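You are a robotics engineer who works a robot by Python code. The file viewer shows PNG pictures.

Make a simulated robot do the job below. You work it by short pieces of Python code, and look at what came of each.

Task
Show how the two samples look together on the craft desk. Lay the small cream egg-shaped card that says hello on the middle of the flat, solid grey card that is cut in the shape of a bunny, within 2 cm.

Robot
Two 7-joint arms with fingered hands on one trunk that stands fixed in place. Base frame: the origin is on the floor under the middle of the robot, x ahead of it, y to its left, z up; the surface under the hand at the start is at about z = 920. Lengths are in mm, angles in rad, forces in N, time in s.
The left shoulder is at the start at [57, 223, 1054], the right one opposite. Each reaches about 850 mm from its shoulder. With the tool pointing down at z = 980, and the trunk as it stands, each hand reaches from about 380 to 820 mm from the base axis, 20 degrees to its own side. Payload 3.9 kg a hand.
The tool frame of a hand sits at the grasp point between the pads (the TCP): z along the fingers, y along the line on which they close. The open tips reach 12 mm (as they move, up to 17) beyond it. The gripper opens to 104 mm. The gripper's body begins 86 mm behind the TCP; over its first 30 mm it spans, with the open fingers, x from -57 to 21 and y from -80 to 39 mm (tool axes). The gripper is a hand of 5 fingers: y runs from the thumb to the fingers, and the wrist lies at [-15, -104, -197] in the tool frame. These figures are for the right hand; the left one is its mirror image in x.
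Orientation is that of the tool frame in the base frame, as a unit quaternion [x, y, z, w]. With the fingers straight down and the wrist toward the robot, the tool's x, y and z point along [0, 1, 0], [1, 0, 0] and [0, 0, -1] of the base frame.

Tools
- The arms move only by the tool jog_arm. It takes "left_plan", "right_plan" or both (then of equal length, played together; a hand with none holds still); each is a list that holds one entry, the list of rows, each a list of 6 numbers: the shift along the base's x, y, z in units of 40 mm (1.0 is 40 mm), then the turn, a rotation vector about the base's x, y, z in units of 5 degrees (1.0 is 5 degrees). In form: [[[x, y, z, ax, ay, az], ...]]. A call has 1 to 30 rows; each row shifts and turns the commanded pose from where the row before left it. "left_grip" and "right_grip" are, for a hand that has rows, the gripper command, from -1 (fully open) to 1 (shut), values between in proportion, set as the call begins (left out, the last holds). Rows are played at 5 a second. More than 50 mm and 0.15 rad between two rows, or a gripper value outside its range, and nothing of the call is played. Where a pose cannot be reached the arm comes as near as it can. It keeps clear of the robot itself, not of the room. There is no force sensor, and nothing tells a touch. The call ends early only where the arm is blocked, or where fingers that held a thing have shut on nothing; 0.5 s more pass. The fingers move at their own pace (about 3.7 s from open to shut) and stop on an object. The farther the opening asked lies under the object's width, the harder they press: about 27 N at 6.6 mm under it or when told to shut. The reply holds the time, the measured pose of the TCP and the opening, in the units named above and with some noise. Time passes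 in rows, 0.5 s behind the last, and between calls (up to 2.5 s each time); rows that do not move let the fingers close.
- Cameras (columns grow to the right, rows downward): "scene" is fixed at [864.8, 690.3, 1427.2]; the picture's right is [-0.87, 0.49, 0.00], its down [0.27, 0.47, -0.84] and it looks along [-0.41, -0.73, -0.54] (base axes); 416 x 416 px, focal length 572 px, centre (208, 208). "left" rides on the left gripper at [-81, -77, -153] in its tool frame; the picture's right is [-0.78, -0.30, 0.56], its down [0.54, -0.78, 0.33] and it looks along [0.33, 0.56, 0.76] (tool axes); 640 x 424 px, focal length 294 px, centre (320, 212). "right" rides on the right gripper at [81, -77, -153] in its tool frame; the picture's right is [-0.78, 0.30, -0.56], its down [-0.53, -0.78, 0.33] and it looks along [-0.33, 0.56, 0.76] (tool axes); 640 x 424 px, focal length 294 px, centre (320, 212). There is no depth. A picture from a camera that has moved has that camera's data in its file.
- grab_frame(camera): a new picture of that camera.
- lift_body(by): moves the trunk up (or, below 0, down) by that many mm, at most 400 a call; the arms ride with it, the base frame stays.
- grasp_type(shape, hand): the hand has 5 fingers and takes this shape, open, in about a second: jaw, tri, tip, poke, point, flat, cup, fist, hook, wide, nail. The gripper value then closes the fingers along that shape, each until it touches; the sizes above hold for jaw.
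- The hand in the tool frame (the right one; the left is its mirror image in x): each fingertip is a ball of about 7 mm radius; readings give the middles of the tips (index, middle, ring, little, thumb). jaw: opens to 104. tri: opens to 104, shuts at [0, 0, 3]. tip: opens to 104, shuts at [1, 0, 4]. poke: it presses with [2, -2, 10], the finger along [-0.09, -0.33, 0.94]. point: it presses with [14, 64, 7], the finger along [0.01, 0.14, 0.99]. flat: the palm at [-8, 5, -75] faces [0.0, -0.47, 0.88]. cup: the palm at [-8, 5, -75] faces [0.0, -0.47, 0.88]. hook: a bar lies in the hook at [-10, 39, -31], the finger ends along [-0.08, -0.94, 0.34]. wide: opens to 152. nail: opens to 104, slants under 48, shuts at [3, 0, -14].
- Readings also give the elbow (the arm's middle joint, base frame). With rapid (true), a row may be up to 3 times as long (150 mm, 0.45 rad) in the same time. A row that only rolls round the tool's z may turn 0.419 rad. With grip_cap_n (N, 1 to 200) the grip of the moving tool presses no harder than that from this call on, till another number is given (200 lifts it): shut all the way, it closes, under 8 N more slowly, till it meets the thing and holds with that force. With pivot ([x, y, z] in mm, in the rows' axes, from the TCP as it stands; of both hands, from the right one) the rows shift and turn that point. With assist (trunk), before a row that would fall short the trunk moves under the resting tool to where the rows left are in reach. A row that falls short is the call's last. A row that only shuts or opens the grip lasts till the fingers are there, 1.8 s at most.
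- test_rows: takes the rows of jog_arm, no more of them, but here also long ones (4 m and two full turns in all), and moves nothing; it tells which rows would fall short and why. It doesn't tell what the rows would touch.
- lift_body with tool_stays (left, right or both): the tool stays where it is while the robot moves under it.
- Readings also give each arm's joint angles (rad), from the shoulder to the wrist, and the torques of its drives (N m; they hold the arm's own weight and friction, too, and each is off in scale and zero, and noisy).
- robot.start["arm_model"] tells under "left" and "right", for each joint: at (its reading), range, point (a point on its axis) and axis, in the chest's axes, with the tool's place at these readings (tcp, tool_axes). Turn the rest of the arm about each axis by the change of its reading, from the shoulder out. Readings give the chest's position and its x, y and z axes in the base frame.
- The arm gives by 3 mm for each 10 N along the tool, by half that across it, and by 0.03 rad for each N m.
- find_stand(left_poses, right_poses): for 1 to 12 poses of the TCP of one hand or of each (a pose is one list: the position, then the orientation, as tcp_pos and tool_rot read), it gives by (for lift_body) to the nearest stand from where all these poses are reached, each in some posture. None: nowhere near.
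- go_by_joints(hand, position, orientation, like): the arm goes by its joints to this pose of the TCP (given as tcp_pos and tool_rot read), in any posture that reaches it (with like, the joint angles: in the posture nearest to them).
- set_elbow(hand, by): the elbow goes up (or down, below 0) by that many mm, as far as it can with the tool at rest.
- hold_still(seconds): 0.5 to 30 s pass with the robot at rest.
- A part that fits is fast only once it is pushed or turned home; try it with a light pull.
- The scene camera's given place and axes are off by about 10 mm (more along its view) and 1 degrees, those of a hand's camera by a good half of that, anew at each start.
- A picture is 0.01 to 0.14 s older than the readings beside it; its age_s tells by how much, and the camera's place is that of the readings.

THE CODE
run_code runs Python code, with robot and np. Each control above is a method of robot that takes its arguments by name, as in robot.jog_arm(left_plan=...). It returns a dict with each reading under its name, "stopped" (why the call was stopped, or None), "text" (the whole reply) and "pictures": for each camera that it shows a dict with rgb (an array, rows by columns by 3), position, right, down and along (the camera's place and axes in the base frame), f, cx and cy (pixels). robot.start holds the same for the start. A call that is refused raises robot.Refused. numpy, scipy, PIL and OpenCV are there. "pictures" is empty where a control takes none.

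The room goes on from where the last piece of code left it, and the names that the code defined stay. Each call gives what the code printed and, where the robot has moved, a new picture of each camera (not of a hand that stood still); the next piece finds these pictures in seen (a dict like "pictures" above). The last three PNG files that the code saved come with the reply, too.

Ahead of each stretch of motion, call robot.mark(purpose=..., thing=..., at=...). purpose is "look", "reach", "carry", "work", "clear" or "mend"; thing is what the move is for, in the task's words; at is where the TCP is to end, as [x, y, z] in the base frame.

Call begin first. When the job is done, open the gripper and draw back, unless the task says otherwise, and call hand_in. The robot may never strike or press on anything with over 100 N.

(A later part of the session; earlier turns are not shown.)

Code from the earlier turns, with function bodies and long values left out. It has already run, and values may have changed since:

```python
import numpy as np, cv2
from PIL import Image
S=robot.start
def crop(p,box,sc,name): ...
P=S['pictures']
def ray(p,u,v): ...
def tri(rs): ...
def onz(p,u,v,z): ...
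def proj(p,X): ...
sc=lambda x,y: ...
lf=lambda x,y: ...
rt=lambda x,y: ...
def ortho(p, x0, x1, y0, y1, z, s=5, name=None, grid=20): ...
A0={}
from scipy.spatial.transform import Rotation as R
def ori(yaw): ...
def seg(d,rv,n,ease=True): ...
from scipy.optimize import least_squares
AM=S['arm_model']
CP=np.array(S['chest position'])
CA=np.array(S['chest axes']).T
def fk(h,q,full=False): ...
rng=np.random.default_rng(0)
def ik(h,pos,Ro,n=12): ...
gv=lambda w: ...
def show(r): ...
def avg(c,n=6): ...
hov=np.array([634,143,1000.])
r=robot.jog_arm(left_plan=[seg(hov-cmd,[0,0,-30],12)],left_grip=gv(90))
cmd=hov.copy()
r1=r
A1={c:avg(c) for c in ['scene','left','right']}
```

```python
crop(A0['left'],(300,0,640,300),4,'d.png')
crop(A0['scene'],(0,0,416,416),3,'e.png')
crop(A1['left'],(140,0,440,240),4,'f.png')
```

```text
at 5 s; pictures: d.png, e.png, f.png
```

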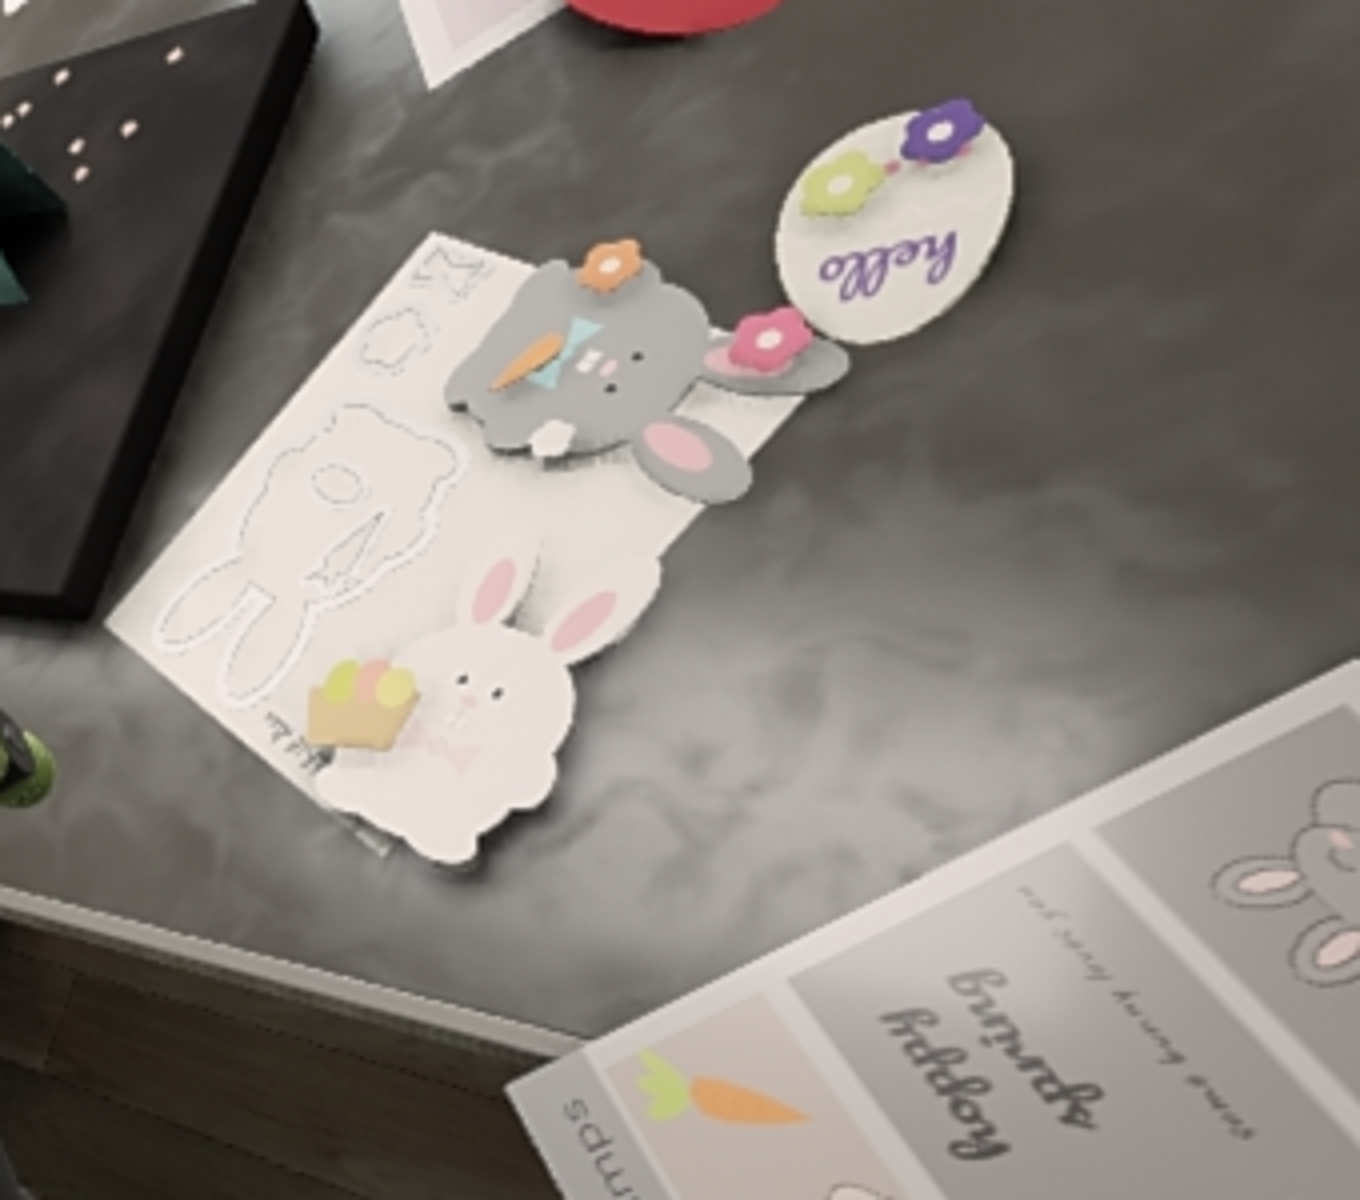

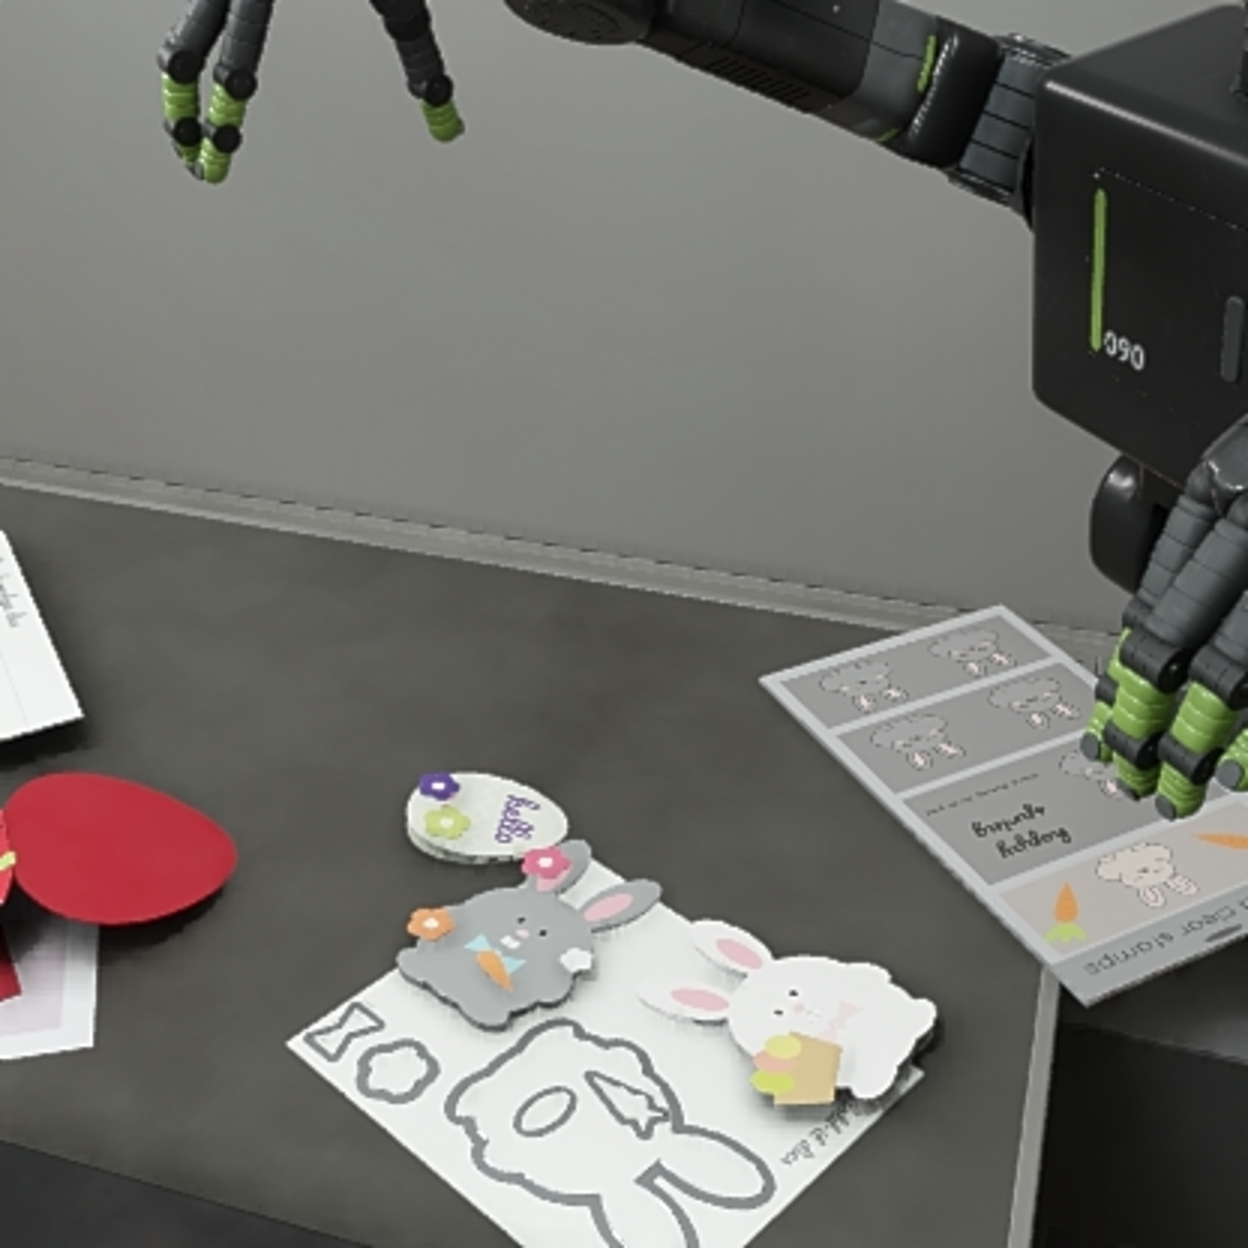

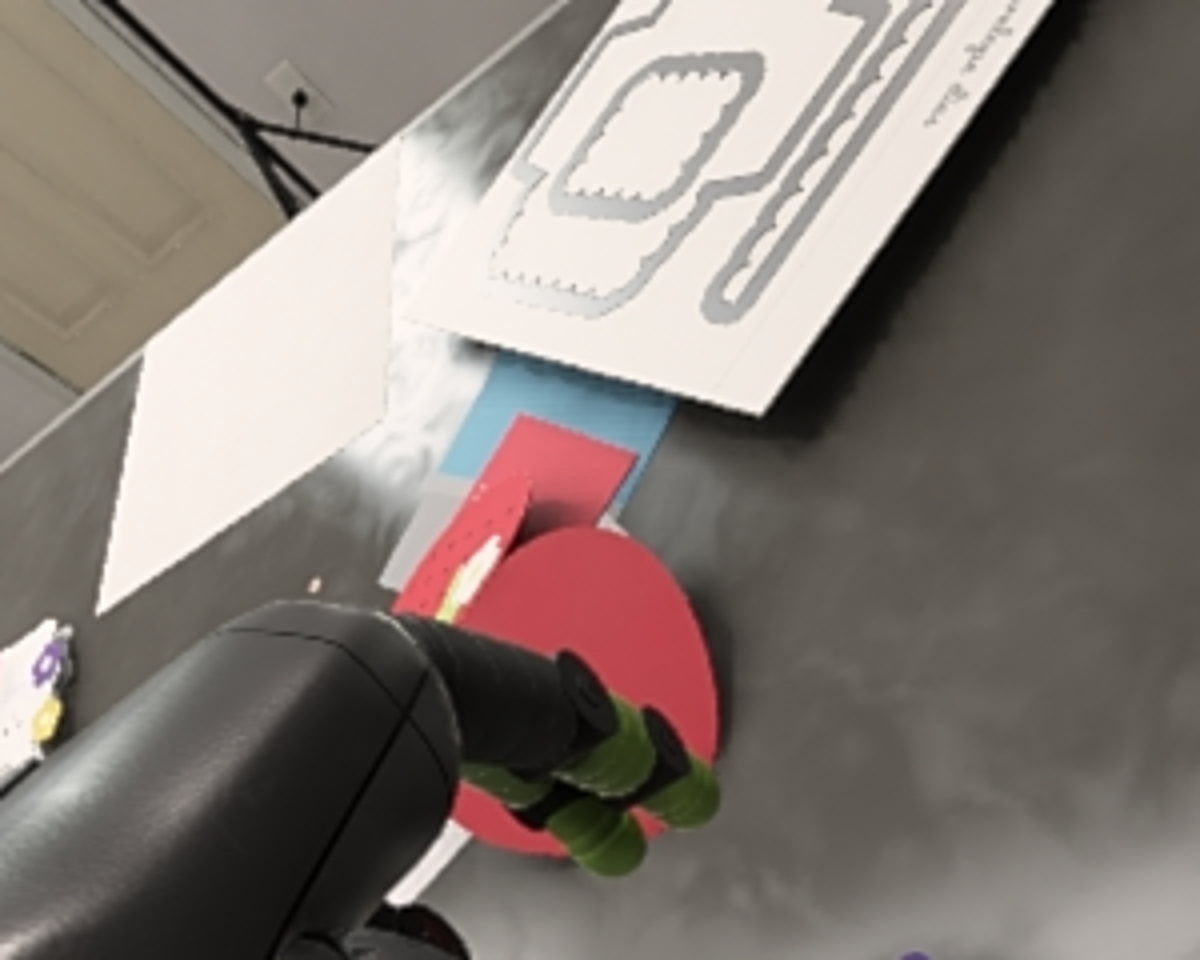

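```python
V={'S':('scene',A0['scene']),'L0':('left',A0['left']),'L1':('left',A1['left']),'R0':('right',A0['right']),'R1':('right',A1['right'])}
OB=[]
def add(v,box,d,sig=0.4):
    for k,(x,y) in d.items(): OB.append((v,k,box[0]+x/box[2],box[1]+y/box[2],sig))
add('S',(128,250,11),dict(purple=(199,130),green=(229,266),orange=(173,636),o=(438,318),pink=(592,411),eye1=(503,625),eye2=(582,670),tail=(706,770),ear=(823,577),nose=(507,674),carrot=(400,790)))
add('L0',(380,10,6),dict(purple=(931,138),green=(781,216),orange=(435,338),o=(765,347),dot=(858,190),pink=(673,450),eye1=(476,474),eye2=(435,522),tail=(349,597),ear=(537,609),nose=(433,492),carrot=(320,474)))
add('R0',(0,70,6),dict(purple=(441,675),green=(333,574),orange=(147,287),o=(146,611),dot=(379,633)))
add('L1',(270,160,5),dict(purple=(490,445),green=(391,543),o=(437,692),dot=(450,504),pink=(398,842),tail=(146,1078),ear=(340,1077)))
add('S',(0,0,3),dict(c1=(285,1044),c2=(94,1046),c3=(84,716),s1=(1087,1005),s2=(758,680)),.7)
add('L0',(300,0,4),dict(c1=(434,231),c2=(431,91),s1=(504,1088),s2=(1356,657),we1=(497,693),we2=(462,680)),.6)
add('S',(90,230,5),dict(we1=(872,505),we2=(848,538)))
add('R1',(0,0,3),dict(c2=(347,188),c3=(675,479),c4=(853,242),w=(787,224),seq=(666,157),ra=(754,322),rb=(695,399),gc=(653,207),purple=(220,546),green=(166,495),orange=(72,352)),.6)
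add('L1',(140,0,4),dict(c3=(762,416),c4=(400,318),w=(386,420),seq=(315,584),ra=(520,414),rb=(638,455),gc=(379,582)),.6)
def tips(r,h): return np.array(r[h+'_tcp_pos'])+R.from_quat(r[h+'_tool_rot']).apply(r[h+'_fingertips'])
KN={}
for i,n in enumerate('imrlt'):
    KN['R'+n]=tips(S,'right')[i];KN['L0'+n]=tips(S,'left')[i];KN['L1'+n]=tips(r1,'left')[i]
add('S',(40,0,8),dict(Rt=(868,340),Ri=(252,452)),1)
add('S',(90,180,8),dict(L1m=(222,405),L1t=(897,385)),1)
add('L1',(270,160,5),dict(L1i=(205,193),L1m=(115,252)),1.2)
add('L0',(300,0,4),dict(L0i=(18,772)),1.5)
add('R0',(250,140,4),dict(Ri=(354,220),Rm=(420,270),Rr=(494,306),Rt=(158,915)),1.5)
add('R1',(0,0,3),dict(L1i=(302,422)),2)
cams=['scene','left','right']
def corr(p,m,e=np.zeros(6)):
    M=np.array([p['right'],p['down'],p['along']]).T
    u,_,vt=np.linalg.svd(M);M=u@vt
    q=dict(p);q['position']=p['position']+M@(m[:3]+e[:3])
    M2=M@R.from_rotvec((m[3:6]+e[3:])/1000).as_matrix()
    q['right'],q['down'],q['along']=M2.T;q['f']=p['f']*(1+m[6]/1000)
    return q
def BA():
    names=sorted({o[1] for o in OB});vs=list(V)
    X0=np.array([KN[n] if n in KN else tri([ray(V[o[0]][1],o[2],o[3]) for o in OB if o[1]==n])[0] for n in names])
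    def un(x): 
        m=x[:21].reshape(3,7);e=x[21:21+6*len(vs)].reshape(-1,6);X=x[21+6*len(vs):].reshape(-1,3)
        return m,e,X,{v:corr(V[v][1],m[cams.index(V[v][0])],e[i]) for i,v in enumerate(vs)}
    def f(x):
        m,e,X,C=un(x)
        r=[(proj(C[v],X[names.index(n)])-[a,b])/s for v,n,a,b,s in OB]
        r+=[m[0]/[8,8,14,14,14,14,3],m[1]/[4,4,7,8,8,8,3],m[2]/[4,4,7,8,8,8,3],(e/[.3,.3,.3,1,1,1]).ravel()]
        r+=[(X[i]-KN[n])/.7 for i,n in enumerate(names) if n in KN]
        return np.concatenate(r)
    s=least_squares(f,np.r_[np.zeros(21+6*len(vs)),X0.ravel()],loss='soft_l1',f_scale=2)
    m,e,X,C=un(s.x);sd=np.sqrt(np.diag(np.linalg.inv(s.jac.T@s.jac)))[21+6*len(vs):].reshape(-1,3)
    print('mount',m,'rms',np.sqrt(np.mean(s.fun[:2*len(OB)]**2)))
    for i,o in enumerate(OB):
        if np.abs(s.fun[2*i:2*i+2]).max()>1.8: print('big',o[:2],s.fun[2*i:2*i+2]*o[4])
    for n,x,d in zip(names,X,sd): print(n,x,d,(x-KN[n]) if n in KN else '')
    return m,C,dict(zip(names,X))
MT,C,PT=BA()
```

```text
mount [[ -3.97   7.3   12.12  -9.91  -4.25 -14.57  -0.62]
 [ -2.28   0.85  -4.43  -1.79  10.41  -0.03   0.35]
 [  1.01  -1.5   -1.63   1.88 -14.05   3.21  -0.58]] rms 3.373912511287143
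big ('S', 's2') [29.22  2.61]
L0i [ 521.4   380.11 1085.03] [0.71 0.66 0.68] [ 0.4  -0.29  0.2 ]
L1i [673.77 108.69 994.95] [0.65 0.6  0.66] [0.28 0.21 0.19]
L1m [682.36 123.93 996.58] [0.62 0.6  0.62] [ 0.16 -0.19  0.05]
L1t [587.25 168.18 996.63] [0.65 0.67 0.67] [ 0.07 -0.1   0.07]
Ri [ 660.28  -78.63 1154.94] [0.63 0.64 0.63] [-0.01  0.27 -0.1 ]
Rm [ 661.78  -96.04 1153.89] [0.65 0.63 0.66] [-0.01  0.06 -0.04]
Rr [ 661.81 -112.7  1157.92] [0.66 0.66 0.67] [ 0.11  0.3  -0.11]
Rt [ 542.84  -85.17 1156.35] [0.71 0.62 0.68] [-0.75  0.13 -0.32]
c1 [755.85 224.52 920.99] [1.34 1.14 1.44] 
c2 [819.64 192.01 921.03] [1.33 1.08 1.33] 
c3 [774.82   6.7  939.37] [1.24 0.96 1.34] 
c4 [1003.33    1.43  931.34] [5.82 1.65 4.01] 
carrot [671.56 230.69 928.39] [1.08 0.87 1.14] 
dot [648.21 132.18 928.56] [0.91 0.69 1.11] 
ear [613.37 218.41 924.03] [0.97 0.76 1.05] 
eye1 [649.17 209.3  924.93] [1.03 0.84 1.12] 
eye2 [644.82 220.73 925.56] [1.04 0.84 1.13] 
gc [929.89  98.21 921.14] [4.51 1.29 3.71] 
green [653.3  143.53 929.71] [0.88 0.69 0.98] 
nose [652.15 216.93 924.97] [1.04 0.84 1.12] 
o [633.52 159.73 925.03] [0.89 0.7  1.02] 
orange [683.41 197.34 928.29] [0.98 0.8  1.01] 
pink [625.04 183.17 925.86] [0.92 0.73 1.01] 
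purple [646.43 119.87 930.61] [0.85 0.67 0.99] 
ra [904.95  20.88 922.83] [4.03 1.31 3.4 ] 
rb [835.6   21.64 921.96] [3.   1.15 2.94] 
s1 [473.92 353.56 922.39] [1.24 1.05 1.8 ] 
s2 [463.44 170.29 955.07] [1.59 2.45 4.85] 
seq [968.14 111.24 921.67] [5.22 1.43 4.03] 
tail [640.44 242.47 927.45] [1.02 0.82 1.06] 
w [990.74  39.29 920.27] [5.62 1.45 4.11] 
we1 [574.43 298.13 927.21] [1.16 0.95 1.35] 
we2 [584.95 304.09 927.02] [1.18 0.96 1.36]
at 5 s; pictures: none, as the robot has not moved
```

```python
OB[:]=[o for o in OB if o[1]!='s2']
import io,contextlib
with contextlib.redirect_stdout(io.StringIO()) as b: MT,C,PT=BA()
print(b.getvalue()[:300]);print({k:PT[k] for k in ['o','dot','green','purple','c1','c2']})
ims=[ortho(C[v],590,680,100,190,925,s=6,grid=10) for v in ['S','L0','L1','R0']]
Image.fromarray(np.vstack([np.hstack(ims[:2]),np.hstack(ims[2:])])).save('a.png')
crop(A1['left'],(325,230,415,345),10,'b.png')
crop(A1['right'],(0,145,100,215),11,'c.png')
```

```text
mount [[ -2.85   7.88  12.9   -8.68  -6.01 -16.5   -0.21]
 [ -1.76   1.48  -4.52   0.4    8.44   1.04   0.22]
 [  1.18  -1.5   -1.69   1.96 -14.62   3.    -0.7 ]] rms 0.31871425039849977
L0i [ 521.38  380.1  1085.01] [0.7  0.66 0.68] [ 0.39 -0.29  0.18]
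L1i [673.71 108.74 994.91] [0.64 0.6  0.66] [0
{'o': array([633.34, 159.79, 925.3 ]), 'dot': array([648.01, 132.27, 928.74]), 'green': array([653.09, 143.59, 929.96]), 'purple': array([646.23, 119.94, 930.81]), 'c1': array([755.5 , 224.57, 921.48]), 'c2': array([819.27, 192.04, 921.42])}
at 5 s; pictures: a.png, b.png, c.png
```

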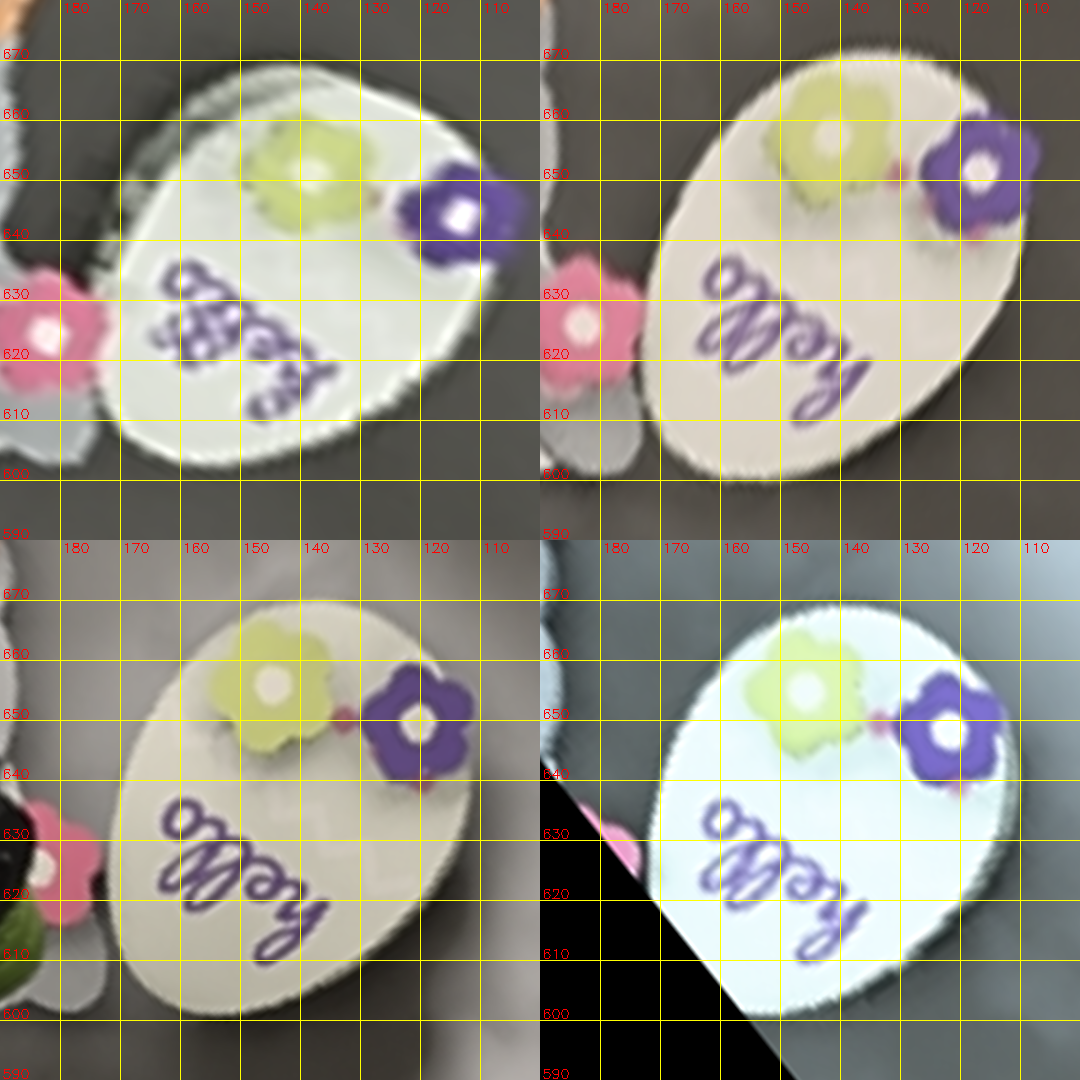

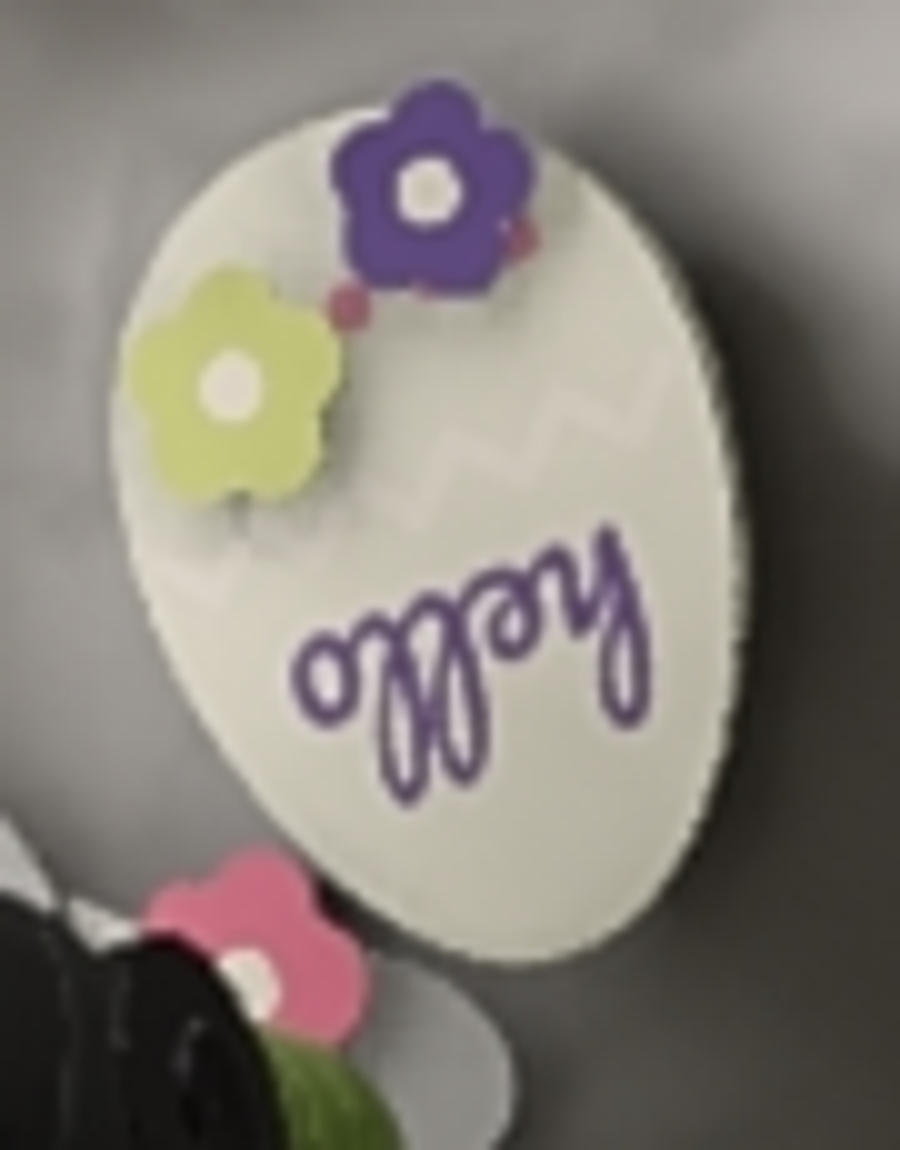

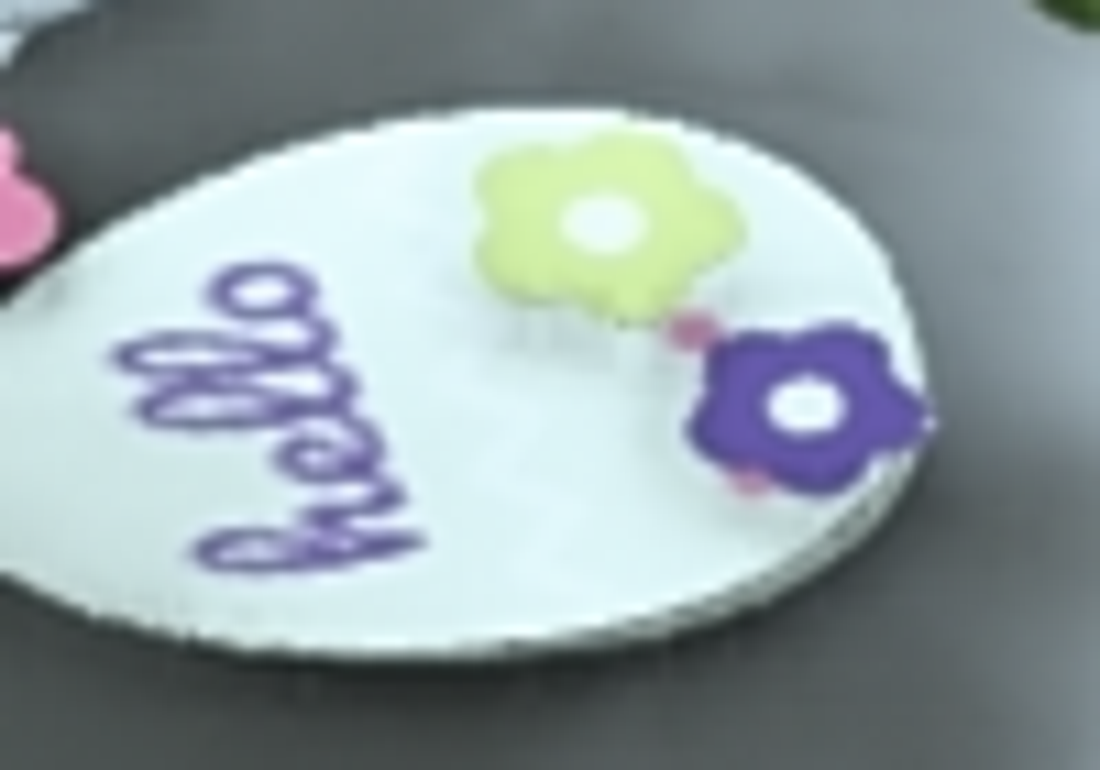

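```python
def orthof(p,x0,x1,y0,y1,zf,s=6,grid=10):
    xs=x1-(np.arange(int((x1-x0)*s))+.5)/s; ys=y1-(np.arange(int((y1-y0)*s))+.5)/s
    X,Y=np.meshgrid(xs,ys,indexing='ij')
    uv=proj(p,np.stack([X,Y,zf(X,Y)],-1))-0.5
    im=np.ascontiguousarray(cv2.remap(p['rgb'].astype(np.uint8),uv[...,0].astype(np.float32),uv[...,1].astype(np.float32),cv2.INTER_CUBIC))
    if grid:
        for x in range(int(np.ceil(x0/grid))*grid,int(x1),grid):
            r=int((x1-x)*s);cv2.line(im,(0,r),(im.shape[1],r),(255,255,0),1);cv2.putText(im,str(x),(2,r-2),0,.45,(255,0,0),1)
        for y in range(int(np.ceil(y0/grid))*grid,int(y1),grid):
            c=int((y1-y)*s);cv2.line(im,(c,0),(c,im.shape[0]),(255,255,0),1);cv2.putText(im,str(y),(c+2,12),0,.45,(255,0,0),1)
    return im
ua=np.array([np.cos(np.radians(-33)),np.sin(np.radians(-33))])
zegg=lambda X,Y:925.3+0.085*((X-633.3)*ua[0]+(Y-159.8)*ua[1])
out=[(380,106),(300,123),(230,160),(170,222),(130,305),(111,410),(120,520),(155,635),(215,745),(290,845),(380,922),(450,955),(520,966),(590,948),(655,900),(705,820),(730,720),(738,600),(730,480),(705,370),(660,268),(600,192),(545,148)]
E=[]
for x,y in out:
    z=925
    for i in range(5): X=onz(C['L1'],325+x/10,230+y/10,z);z=zegg(X[0],X[1])
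    E.append(X)
E=np.array(E)
def eggc(p,t):
    u=p[3]*np.cos(t);v=p[4]*np.sin(t)*(1+p[5]*np.cos(t));c,s=np.cos(p[2]),np.sin(p[2])
    return np.c_[p[0]+c*u-s*v,p[1]+s*u+c*v]
T=np.linspace(0,2*np.pi,6000)
fit=least_squares(lambda p:np.linalg.norm(eggc(p,T)[None]-E[:,None,:2],axis=2).min(1),[635,142,-.57,37,26,.1],diff_step=1e-4)
EP=fit.x;print(EP,np.degrees(EP[2]),fit.fun)
EC=eggc(EP,T)
ims=[]
for v in ['S','L0']:
    zf=lambda X,Y:np.where(Y<176,zegg(X,Y),925)
    im=orthof(C[v],580,710,90,270,zf,s=5)
    px=lambda X:(int((270-X[1])*5),int((710-X[0])*5))
    for X in EC[::60]: cv2.circle(im,px(X),1,(255,0,0),-1)
    yaw=55;g=np.array([639.5,139.,930])
    for t,rad in [((-8.6,38.5,0),7),((8.6,38.5,0),7),((0,-39.5,0),8)]:
        cv2.circle(im,px(g+ori(yaw).apply(t)),rad*5,(0,255,0),2)
    ims.append(im)
Image.fromarray(np.vstack(ims)).save('a.png')
for yaw,y2 in [(55,55),(55,75),(55,90),(55,105),(55,20)]:
    rows=seg(np.array([639.5,139,950])-cmd,[0,0,yaw+30],8,False)+seg([0,0,-18],[0,0,0],1,False)+seg([0,0,35],[0,0,0],1)+seg([12,77,0],[0,0,y2-yaw],4,False)+seg([0,0,-28],[0,0,0],1)
    print(yaw,y2,robot.test_rows(left_plan=[rows])['text'])
```

```text
[633.58 143.56  -0.63  36.01  27.06   0.13] -36.1797287988554 [0.31 0.16 0.17 0.29 0.09 0.01 0.11 0.12 0.22 0.11 0.23 0.08 0.07 0.25
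 0.02 0.28 0.03 0.19 0.08 0.09 0.2  0.05 0.06]
55 55 every row is in reach
left fingertips at the last pose, as now bent (base frame): [[687.0, 252.0, 936.0], [673.0, 262.0, 936.0], [625.0, 222.0, 995.0], [616.0, 229.0, 1002.0], [620.0, 171.0, 937.0]]
55 75 every row is in reach
left fingertips at the last pose, as now bent (base frame): [[672.0, 263.0, 936.0], [655.0, 267.0, 936.0], [624.0, 213.0, 995.0], [613.0, 216.0, 1002.0], [636.0, 163.0, 937.0]]
55 90 every row is in reach
left fingertips at the last pose, as now bent (base frame): [[659.0, 267.0, 936.0], [641.0, 267.0, 936.0], [625.0, 207.0, 995.0], [614.0, 207.0, 1002.0], [650.0, 162.0, 937.0]]
55 105 every row is in reach
left fingertips at the last pose, as now bent (base frame): [[645.0, 267.0, 936.0], [628.0, 263.0, 936.0], [628.0, 201.0, 995.0], [617.0, 198.0, 1002.0], [664.0, 163.0, 937.0]]
55 20 every row is in reach
left fingertips at the last pose, as now bent (base frame): [[702.0, 224.0, 936.0], [696.0, 241.0, 936.0], [634.0, 235.0, 995.0], [630.0, 246.0, 1002.0], [600.0, 197.0, 937.0]]
at 5 s; pictures: scene, a.png
```

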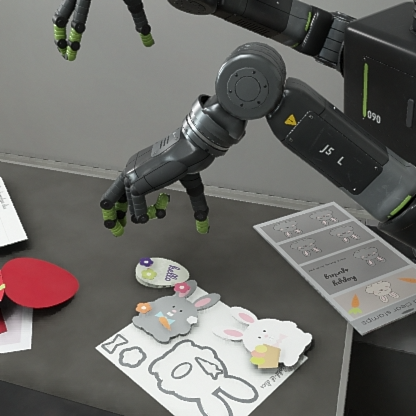

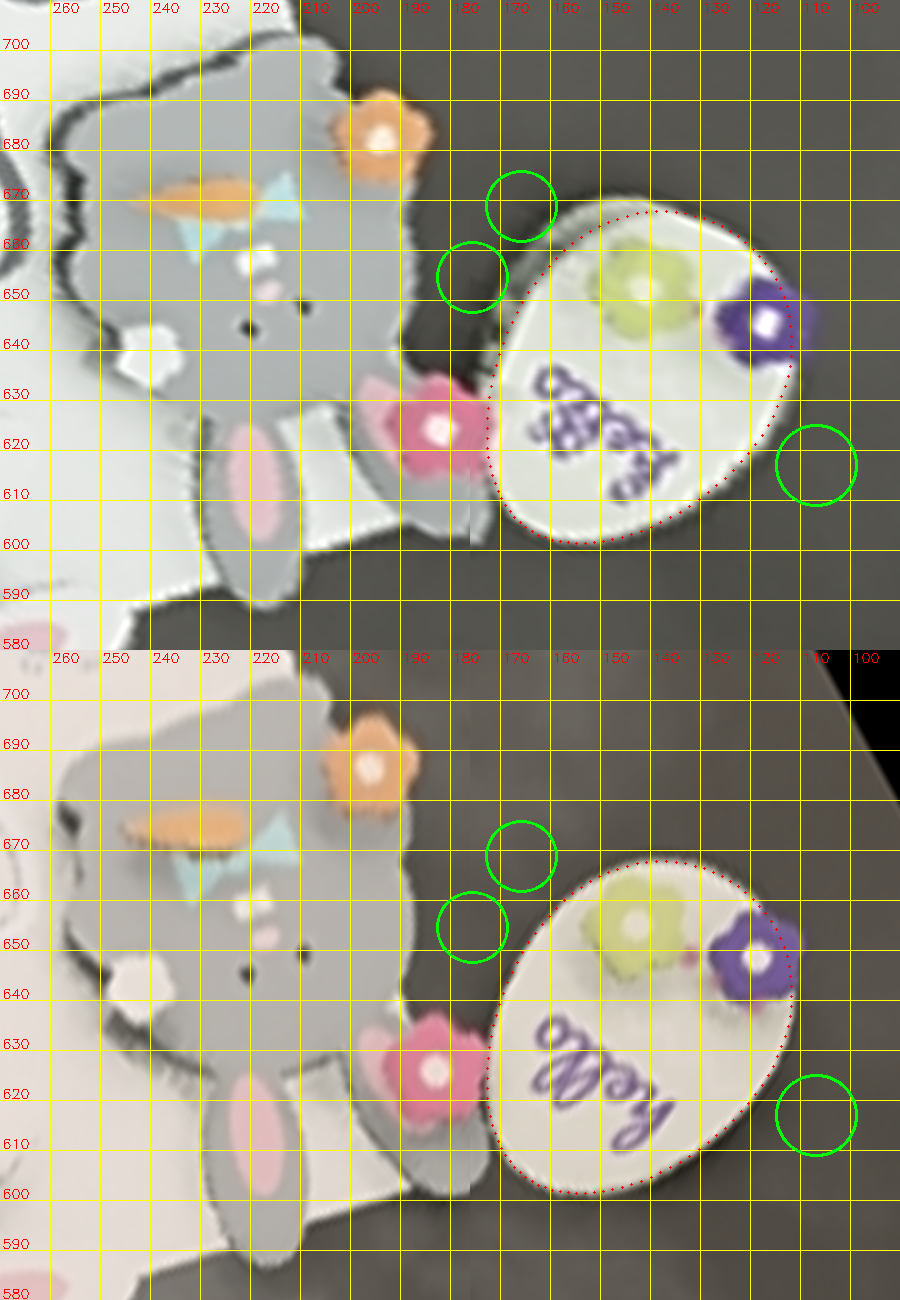

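```python
G=np.array([637.5,140.9,932])
robot.mark(purpose='reach',thing='cream egg-shaped hello card',at=G.tolist())
n=18;t=np.linspace(0,1,n+1)
sr=(1-np.cos(np.pi*np.clip(t/0.92,0,1)))/2; sp=(1-np.cos(np.pi*t**1.3))/2
tgt=np.array([G[0]+.5,G[1]+.5,952])
rows=[[float(v) for v in np.r_[(tgt-cmd)*a/40,0,0,84*b/5]] for a,b in zip(np.diff(sp),np.diff(sr))]
print(robot.test_rows(left_plan=[rows])['text'])
r2=robot.jog_arm(left_plan=[rows],left_grip=gv(64));show(r2);cmd=tgt.copy()
A2={c:avg(c) for c in ['scene','left','right']}
print(tips(r2,'left'))
crop(A2['left'],(230,180,430,400),5,'a.png')
crop(A2['scene'],(110,210,230,330),9,'b.png')
crop(A2['right'],(0,60,200,260),5,'c.png')
```

```text
every row is in reach
left fingertips at the last pose, as now bent (base frame): [[674.0, 177.0, 949.0], [660.0, 188.0, 949.0], [611.0, 149.0, 1008.0], [603.0, 155.0, 1015.0], [605.0, 97.0, 950.0]]
stopped None
time 8.8
left_tcp_pos [636.4, 140.1, 952.9]
left_tool_rot [0.31, 0.951, 0.0, 0.001]
left_finger_gap 63.8
left_fingertips [[-8.5, 39.8, 3.7], [8.3, 38.8, 2.7], [25.4, -7.6, -55.0], [35.9, -7.4, -62.2], [-0.2, -40.1, 2.5]]
left_joint angles [1.805, 0.281, -1.367, 1.241, 0.901, -1.955, 1.696]
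left_joint torques [20.1, 0.16, 5.35, 0.09, -0.79, 0.0, 0.09]
left_elbow [374.5, 294.0, 1082.4]
chest position [20.1, 1.5, 1060.8]
[[ 666.73  167.24  949.24]
 [ 652.57  176.34  950.21]
 [ 611.3   148.96 1007.85]
 [ 602.92  155.32 1015.03]
 [ 612.93  107.58  950.38]]
at 9 s; pictures: scene, left, a.png, b.png, c.png
```

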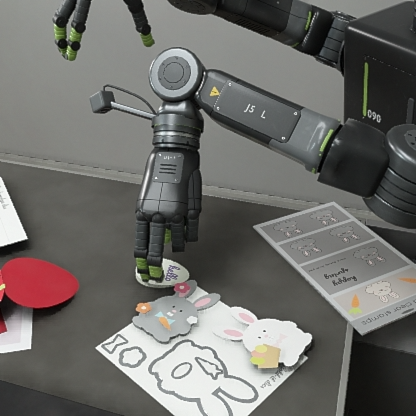

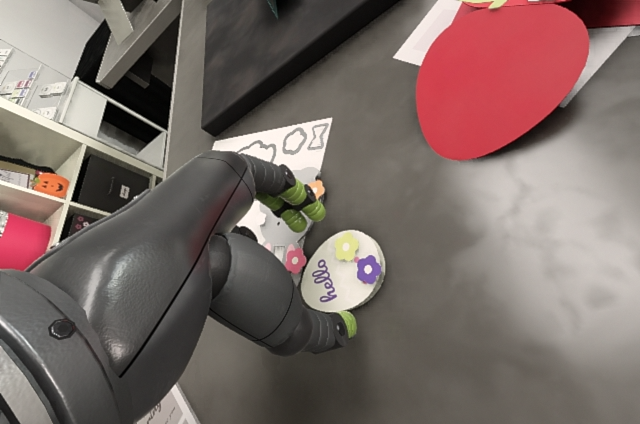

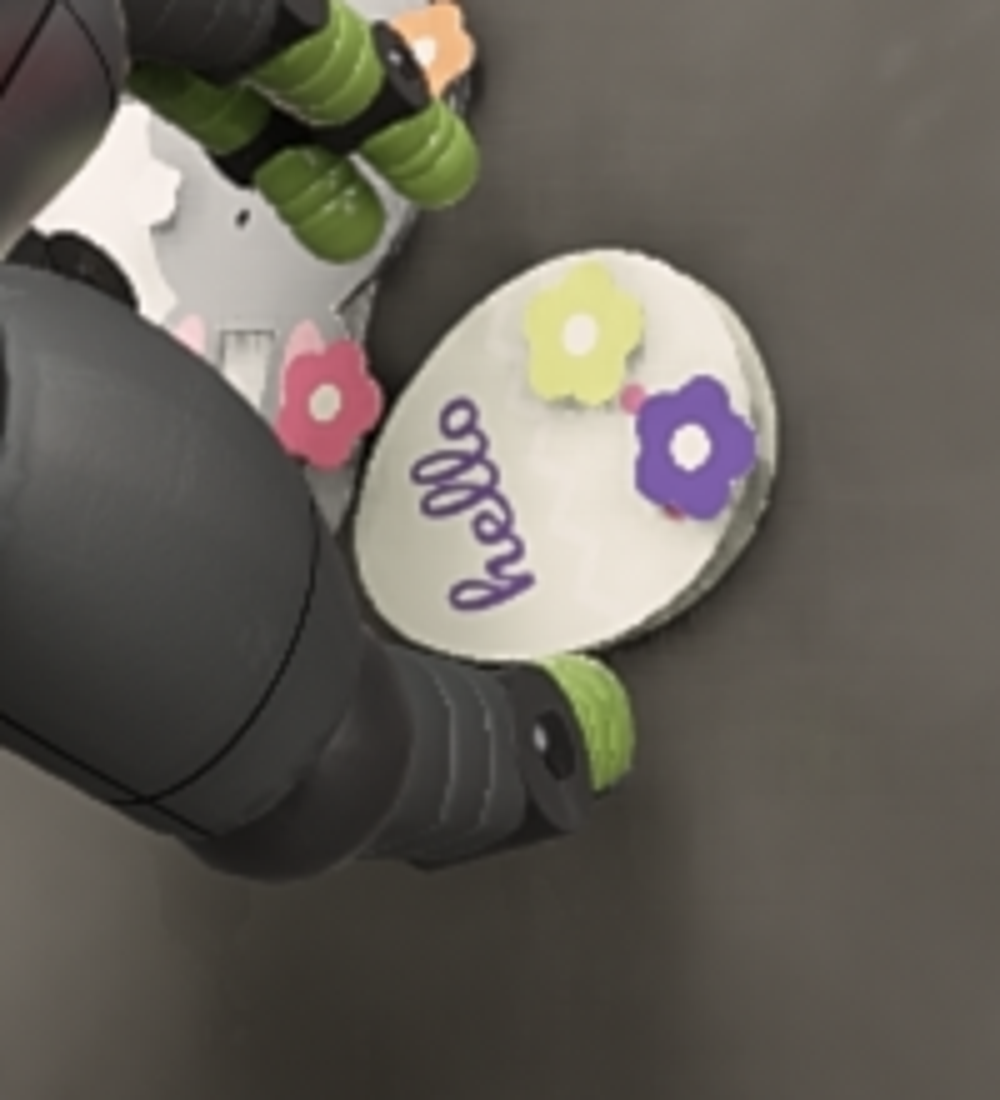

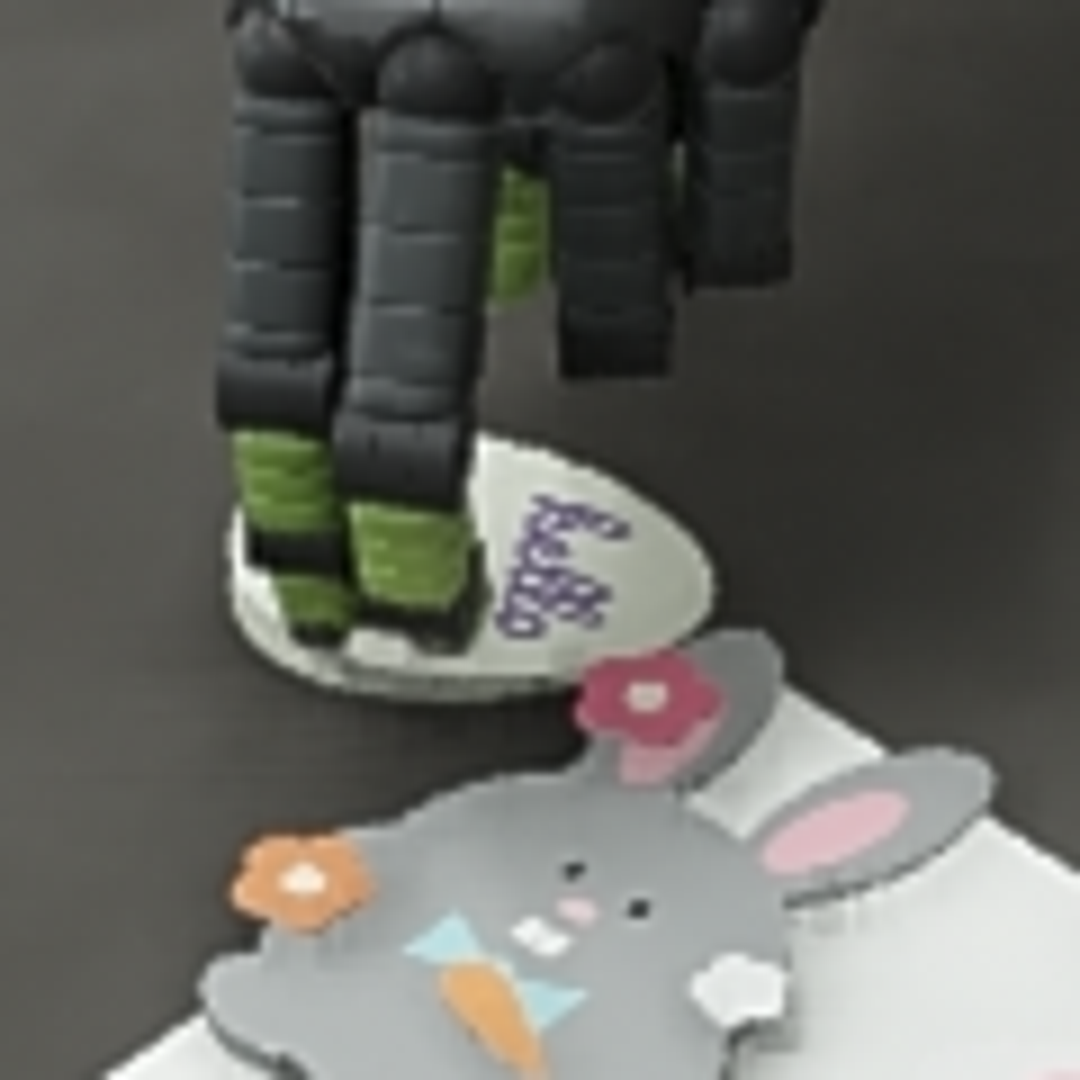

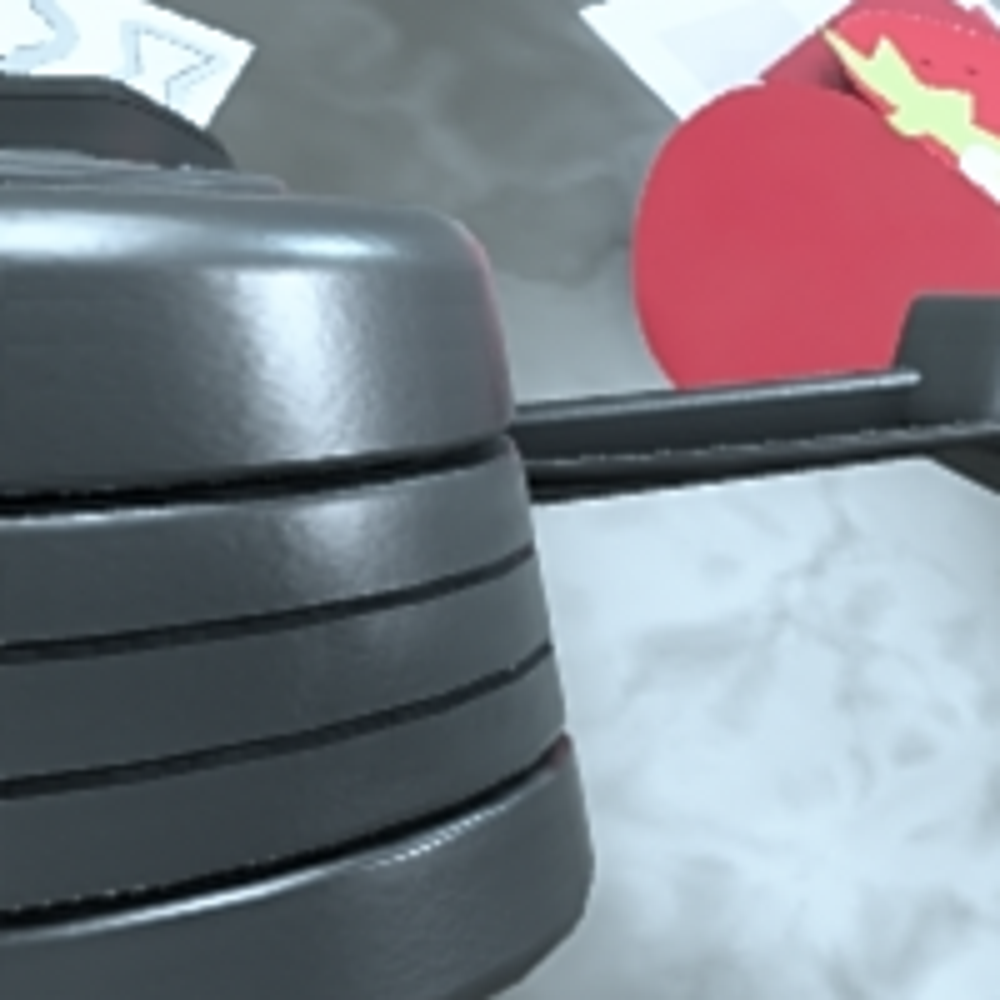

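```python
def camM(p): 
    M=np.array([p['right'],p['down'],p['along']]).T;u,_,vt=np.linalg.svd(M);return u@vt
Rt0=R.from_quat(S['left_tool_rot']).as_matrix()
Mc=Rt0.T@camM(P['left']);tc=Rt0.T@(P['left']['position']-S['left_tcp_pos'])
def toolof(p):
    Rt=camM(p)@Mc.T;return p['position']-Rt@tc,Rt
print(tc,toolof(A1['left'])[0],toolof(A2['left'])[0],R.from_matrix(toolof(A2['left'])[1]).as_quat()*1000)
V['L2']=('left',A2['left'])
add('L2',(230,180,5),dict(purple=(690,447),green=(580,334),o=(460,416),dot=(633,398),pink=(325,402),orange=(423,52),eye1=(242,217),h=(476,595),l2=(436,467)),.3)
add('L1',(325,230,10),dict(h=(625,685),l2=(403,758)),.4)
add('R1',(0,145,11),dict(h=(245,551),l2=(170,355)),.5)
add('L2',(0,0,1),dict(c1=(333,117.5),c2=(392.5,58.5)),.7)
add('R1',(0,60,5),dict(c1=(257,46)),.6)
p_,R_=toolof(A2['left'])
for i,n in enumerate('imrlt'): KN['L2'+n]=p_+R_@r2['left_fingertips'][i]
add('L2',(230,180,5),dict(L2i=(432,162),L2m=(338,216)),1.2)
with contextlib.redirect_stdout(io.StringIO()) as b: MT,C,PT=BA()
print(b.getvalue())
im=orthof(C['L2'],580,700,90,210,zegg,s=7)
px=lambda X:(int((210-X[1])*7),int((700-X[0])*7))
for X in EC[::60]: cv2.circle(im,px(X),1,(255,0,0),-1)
for n,rad in zip('imt',[7,7.3,8.3]): cv2.circle(im,px(KN['L2'+n]),int(rad*7),(0,255,255),2)
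Image.fromarray(im).save('a.png')
im=cv2.resize(A2['left']['rgb'][220:330,290:400].astype(np.uint8),None,fx=9,fy=9,interpolation=cv2.INTER_CUBIC)
for z,col in [(921,(255,0,0)),(918,(0,0,255))]:
    for uv in proj(C['L2'],np.c_[EC[::80],np.full(75,z)]): cv2.circle(im,(int((uv[0]-290)*9),int((uv[1]-220)*9)),2,col,-1)
Image.fromarray(im).save('b.png')
```

```text
[ -81.72  -75.22 -152.18] [ 632.29  144.35 1000.38] [635.58 139.29 953.53] [310.49 950.58  -0.76   0.37]
mount [[ -0.52   4.87  11.61 -13.42  -9.76 -14.65  -0.33]
 [ -2.53   1.81  -3.84   2.1    9.03   1.11   0.13]
 [  0.6   -1.44  -1.31   2.86 -12.01   3.79  -0.72]] rms 1.0760789629357226
big ('S', 'o') [-0.18  0.99]
big ('S', 'eye1') [ 3.64 -3.45]
big ('L0', 'eye1') [-2.    0.07]
big ('L2', 'eye1') [ 0.57 -0.04]
L0i [ 521.43  380.23 1085.11] [0.71 0.64 0.68] [ 0.44 -0.16  0.29]
L1i [673.88 108.68 995.  ] [0.65 0.56 0.66] [0.4  0.2  0.23]
L1m [682.53 123.94 996.61] [0.61 0.56 0.62] [ 0.34 -0.18  0.07]
L1t [587.36 168.14 996.6 ] [0.64 0.67 0.66] [ 0.18 -0.13  0.05]
L2i [666.16 166.21 949.66] [0.57 0.64 0.66] [ 0.22 -0.18 -0.14]
L2m [652.44 175.64 950.89] [0.67 0.65 0.65] [0.66 0.13 0.11]
Ri [ 660.48  -78.66 1154.92] [0.63 0.64 0.63] [ 0.19  0.24 -0.11]
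Rm [ 661.82  -96.02 1153.91] [0.65 0.63 0.66] [ 0.03  0.08 -0.02]
Rr [ 661.85 -112.68 1157.94] [0.66 0.67 0.67] [ 0.15  0.32 -0.1 ]
Rt [ 543.1   -85.14 1156.23] [0.64 0.62 0.69] [-0.5   0.16 -0.43]
c1 [756.64 224.81 921.37] [0.66 0.68 0.99] 
c2 [820.46 191.8  921.02] [0.74 0.71 1.03] 
c3 [776.1    6.15 938.85] [0.98 0.77 1.26] 
c4 [1002.68    0.87  932.88] [5.32 1.32 3.5 ] 
carrot [672.12 231.05 928.7 ] [0.65 0.61 0.97] 
dot [649.39 132.19 927.69] [0.41 0.43 0.82] 
ear [614.15 218.55 923.84] [0.54 0.5  0.82] 
eye1 [646.15 213.05 931.83] [0.51 0.63 0.85] 
eye2 [645.43 221.11 925.78] [0.62 0.6  0.95] 
gc [929.96  97.56 922.11] [4.09 1.06 3.28] 
green [654.12 143.49 929.34] [0.41 0.42 0.76] 
h [613.36 144.93 921.43] [0.45 0.46 0.9 ] 
l2 [625.99 161.02 921.86] [0.44 0.49 0.9 ] 
nose [652.77 217.29 925.18] [0.62 0.6  0.95] 
o [634.64 159.75 924.08] [0.42 0.44 0.78] 
orange [684.45 197.2  927.87] [0.45 0.5  0.78] 
pink [625.81 183.36 925.7 ] [0.44 0.46 0.74] 
purple [647.3  119.86 930.18] [0.4  0.41 0.78] 
ra [905.07  20.36 923.74] [3.71 1.04 3.05] 
rb [836.1   21.18 922.41] [2.77 0.92 2.71] 
s1 [474.62 354.14 923.29] [0.9  0.77 1.52] 
seq [967.94 110.48 922.87] [4.72 1.2  3.51] 
tail [641.16 242.53 927.37] [0.57 0.54 0.83] 
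w [990.28  38.65 921.7 ] [5.13 1.14 3.6 ] 
we1 [574.95 298.65 927.81] [0.78 0.7  1.13] 
we2 [585.43 304.61 927.65] [0.79 0.71 1.14]
at 9 s; pictures: a.png, b.png
```

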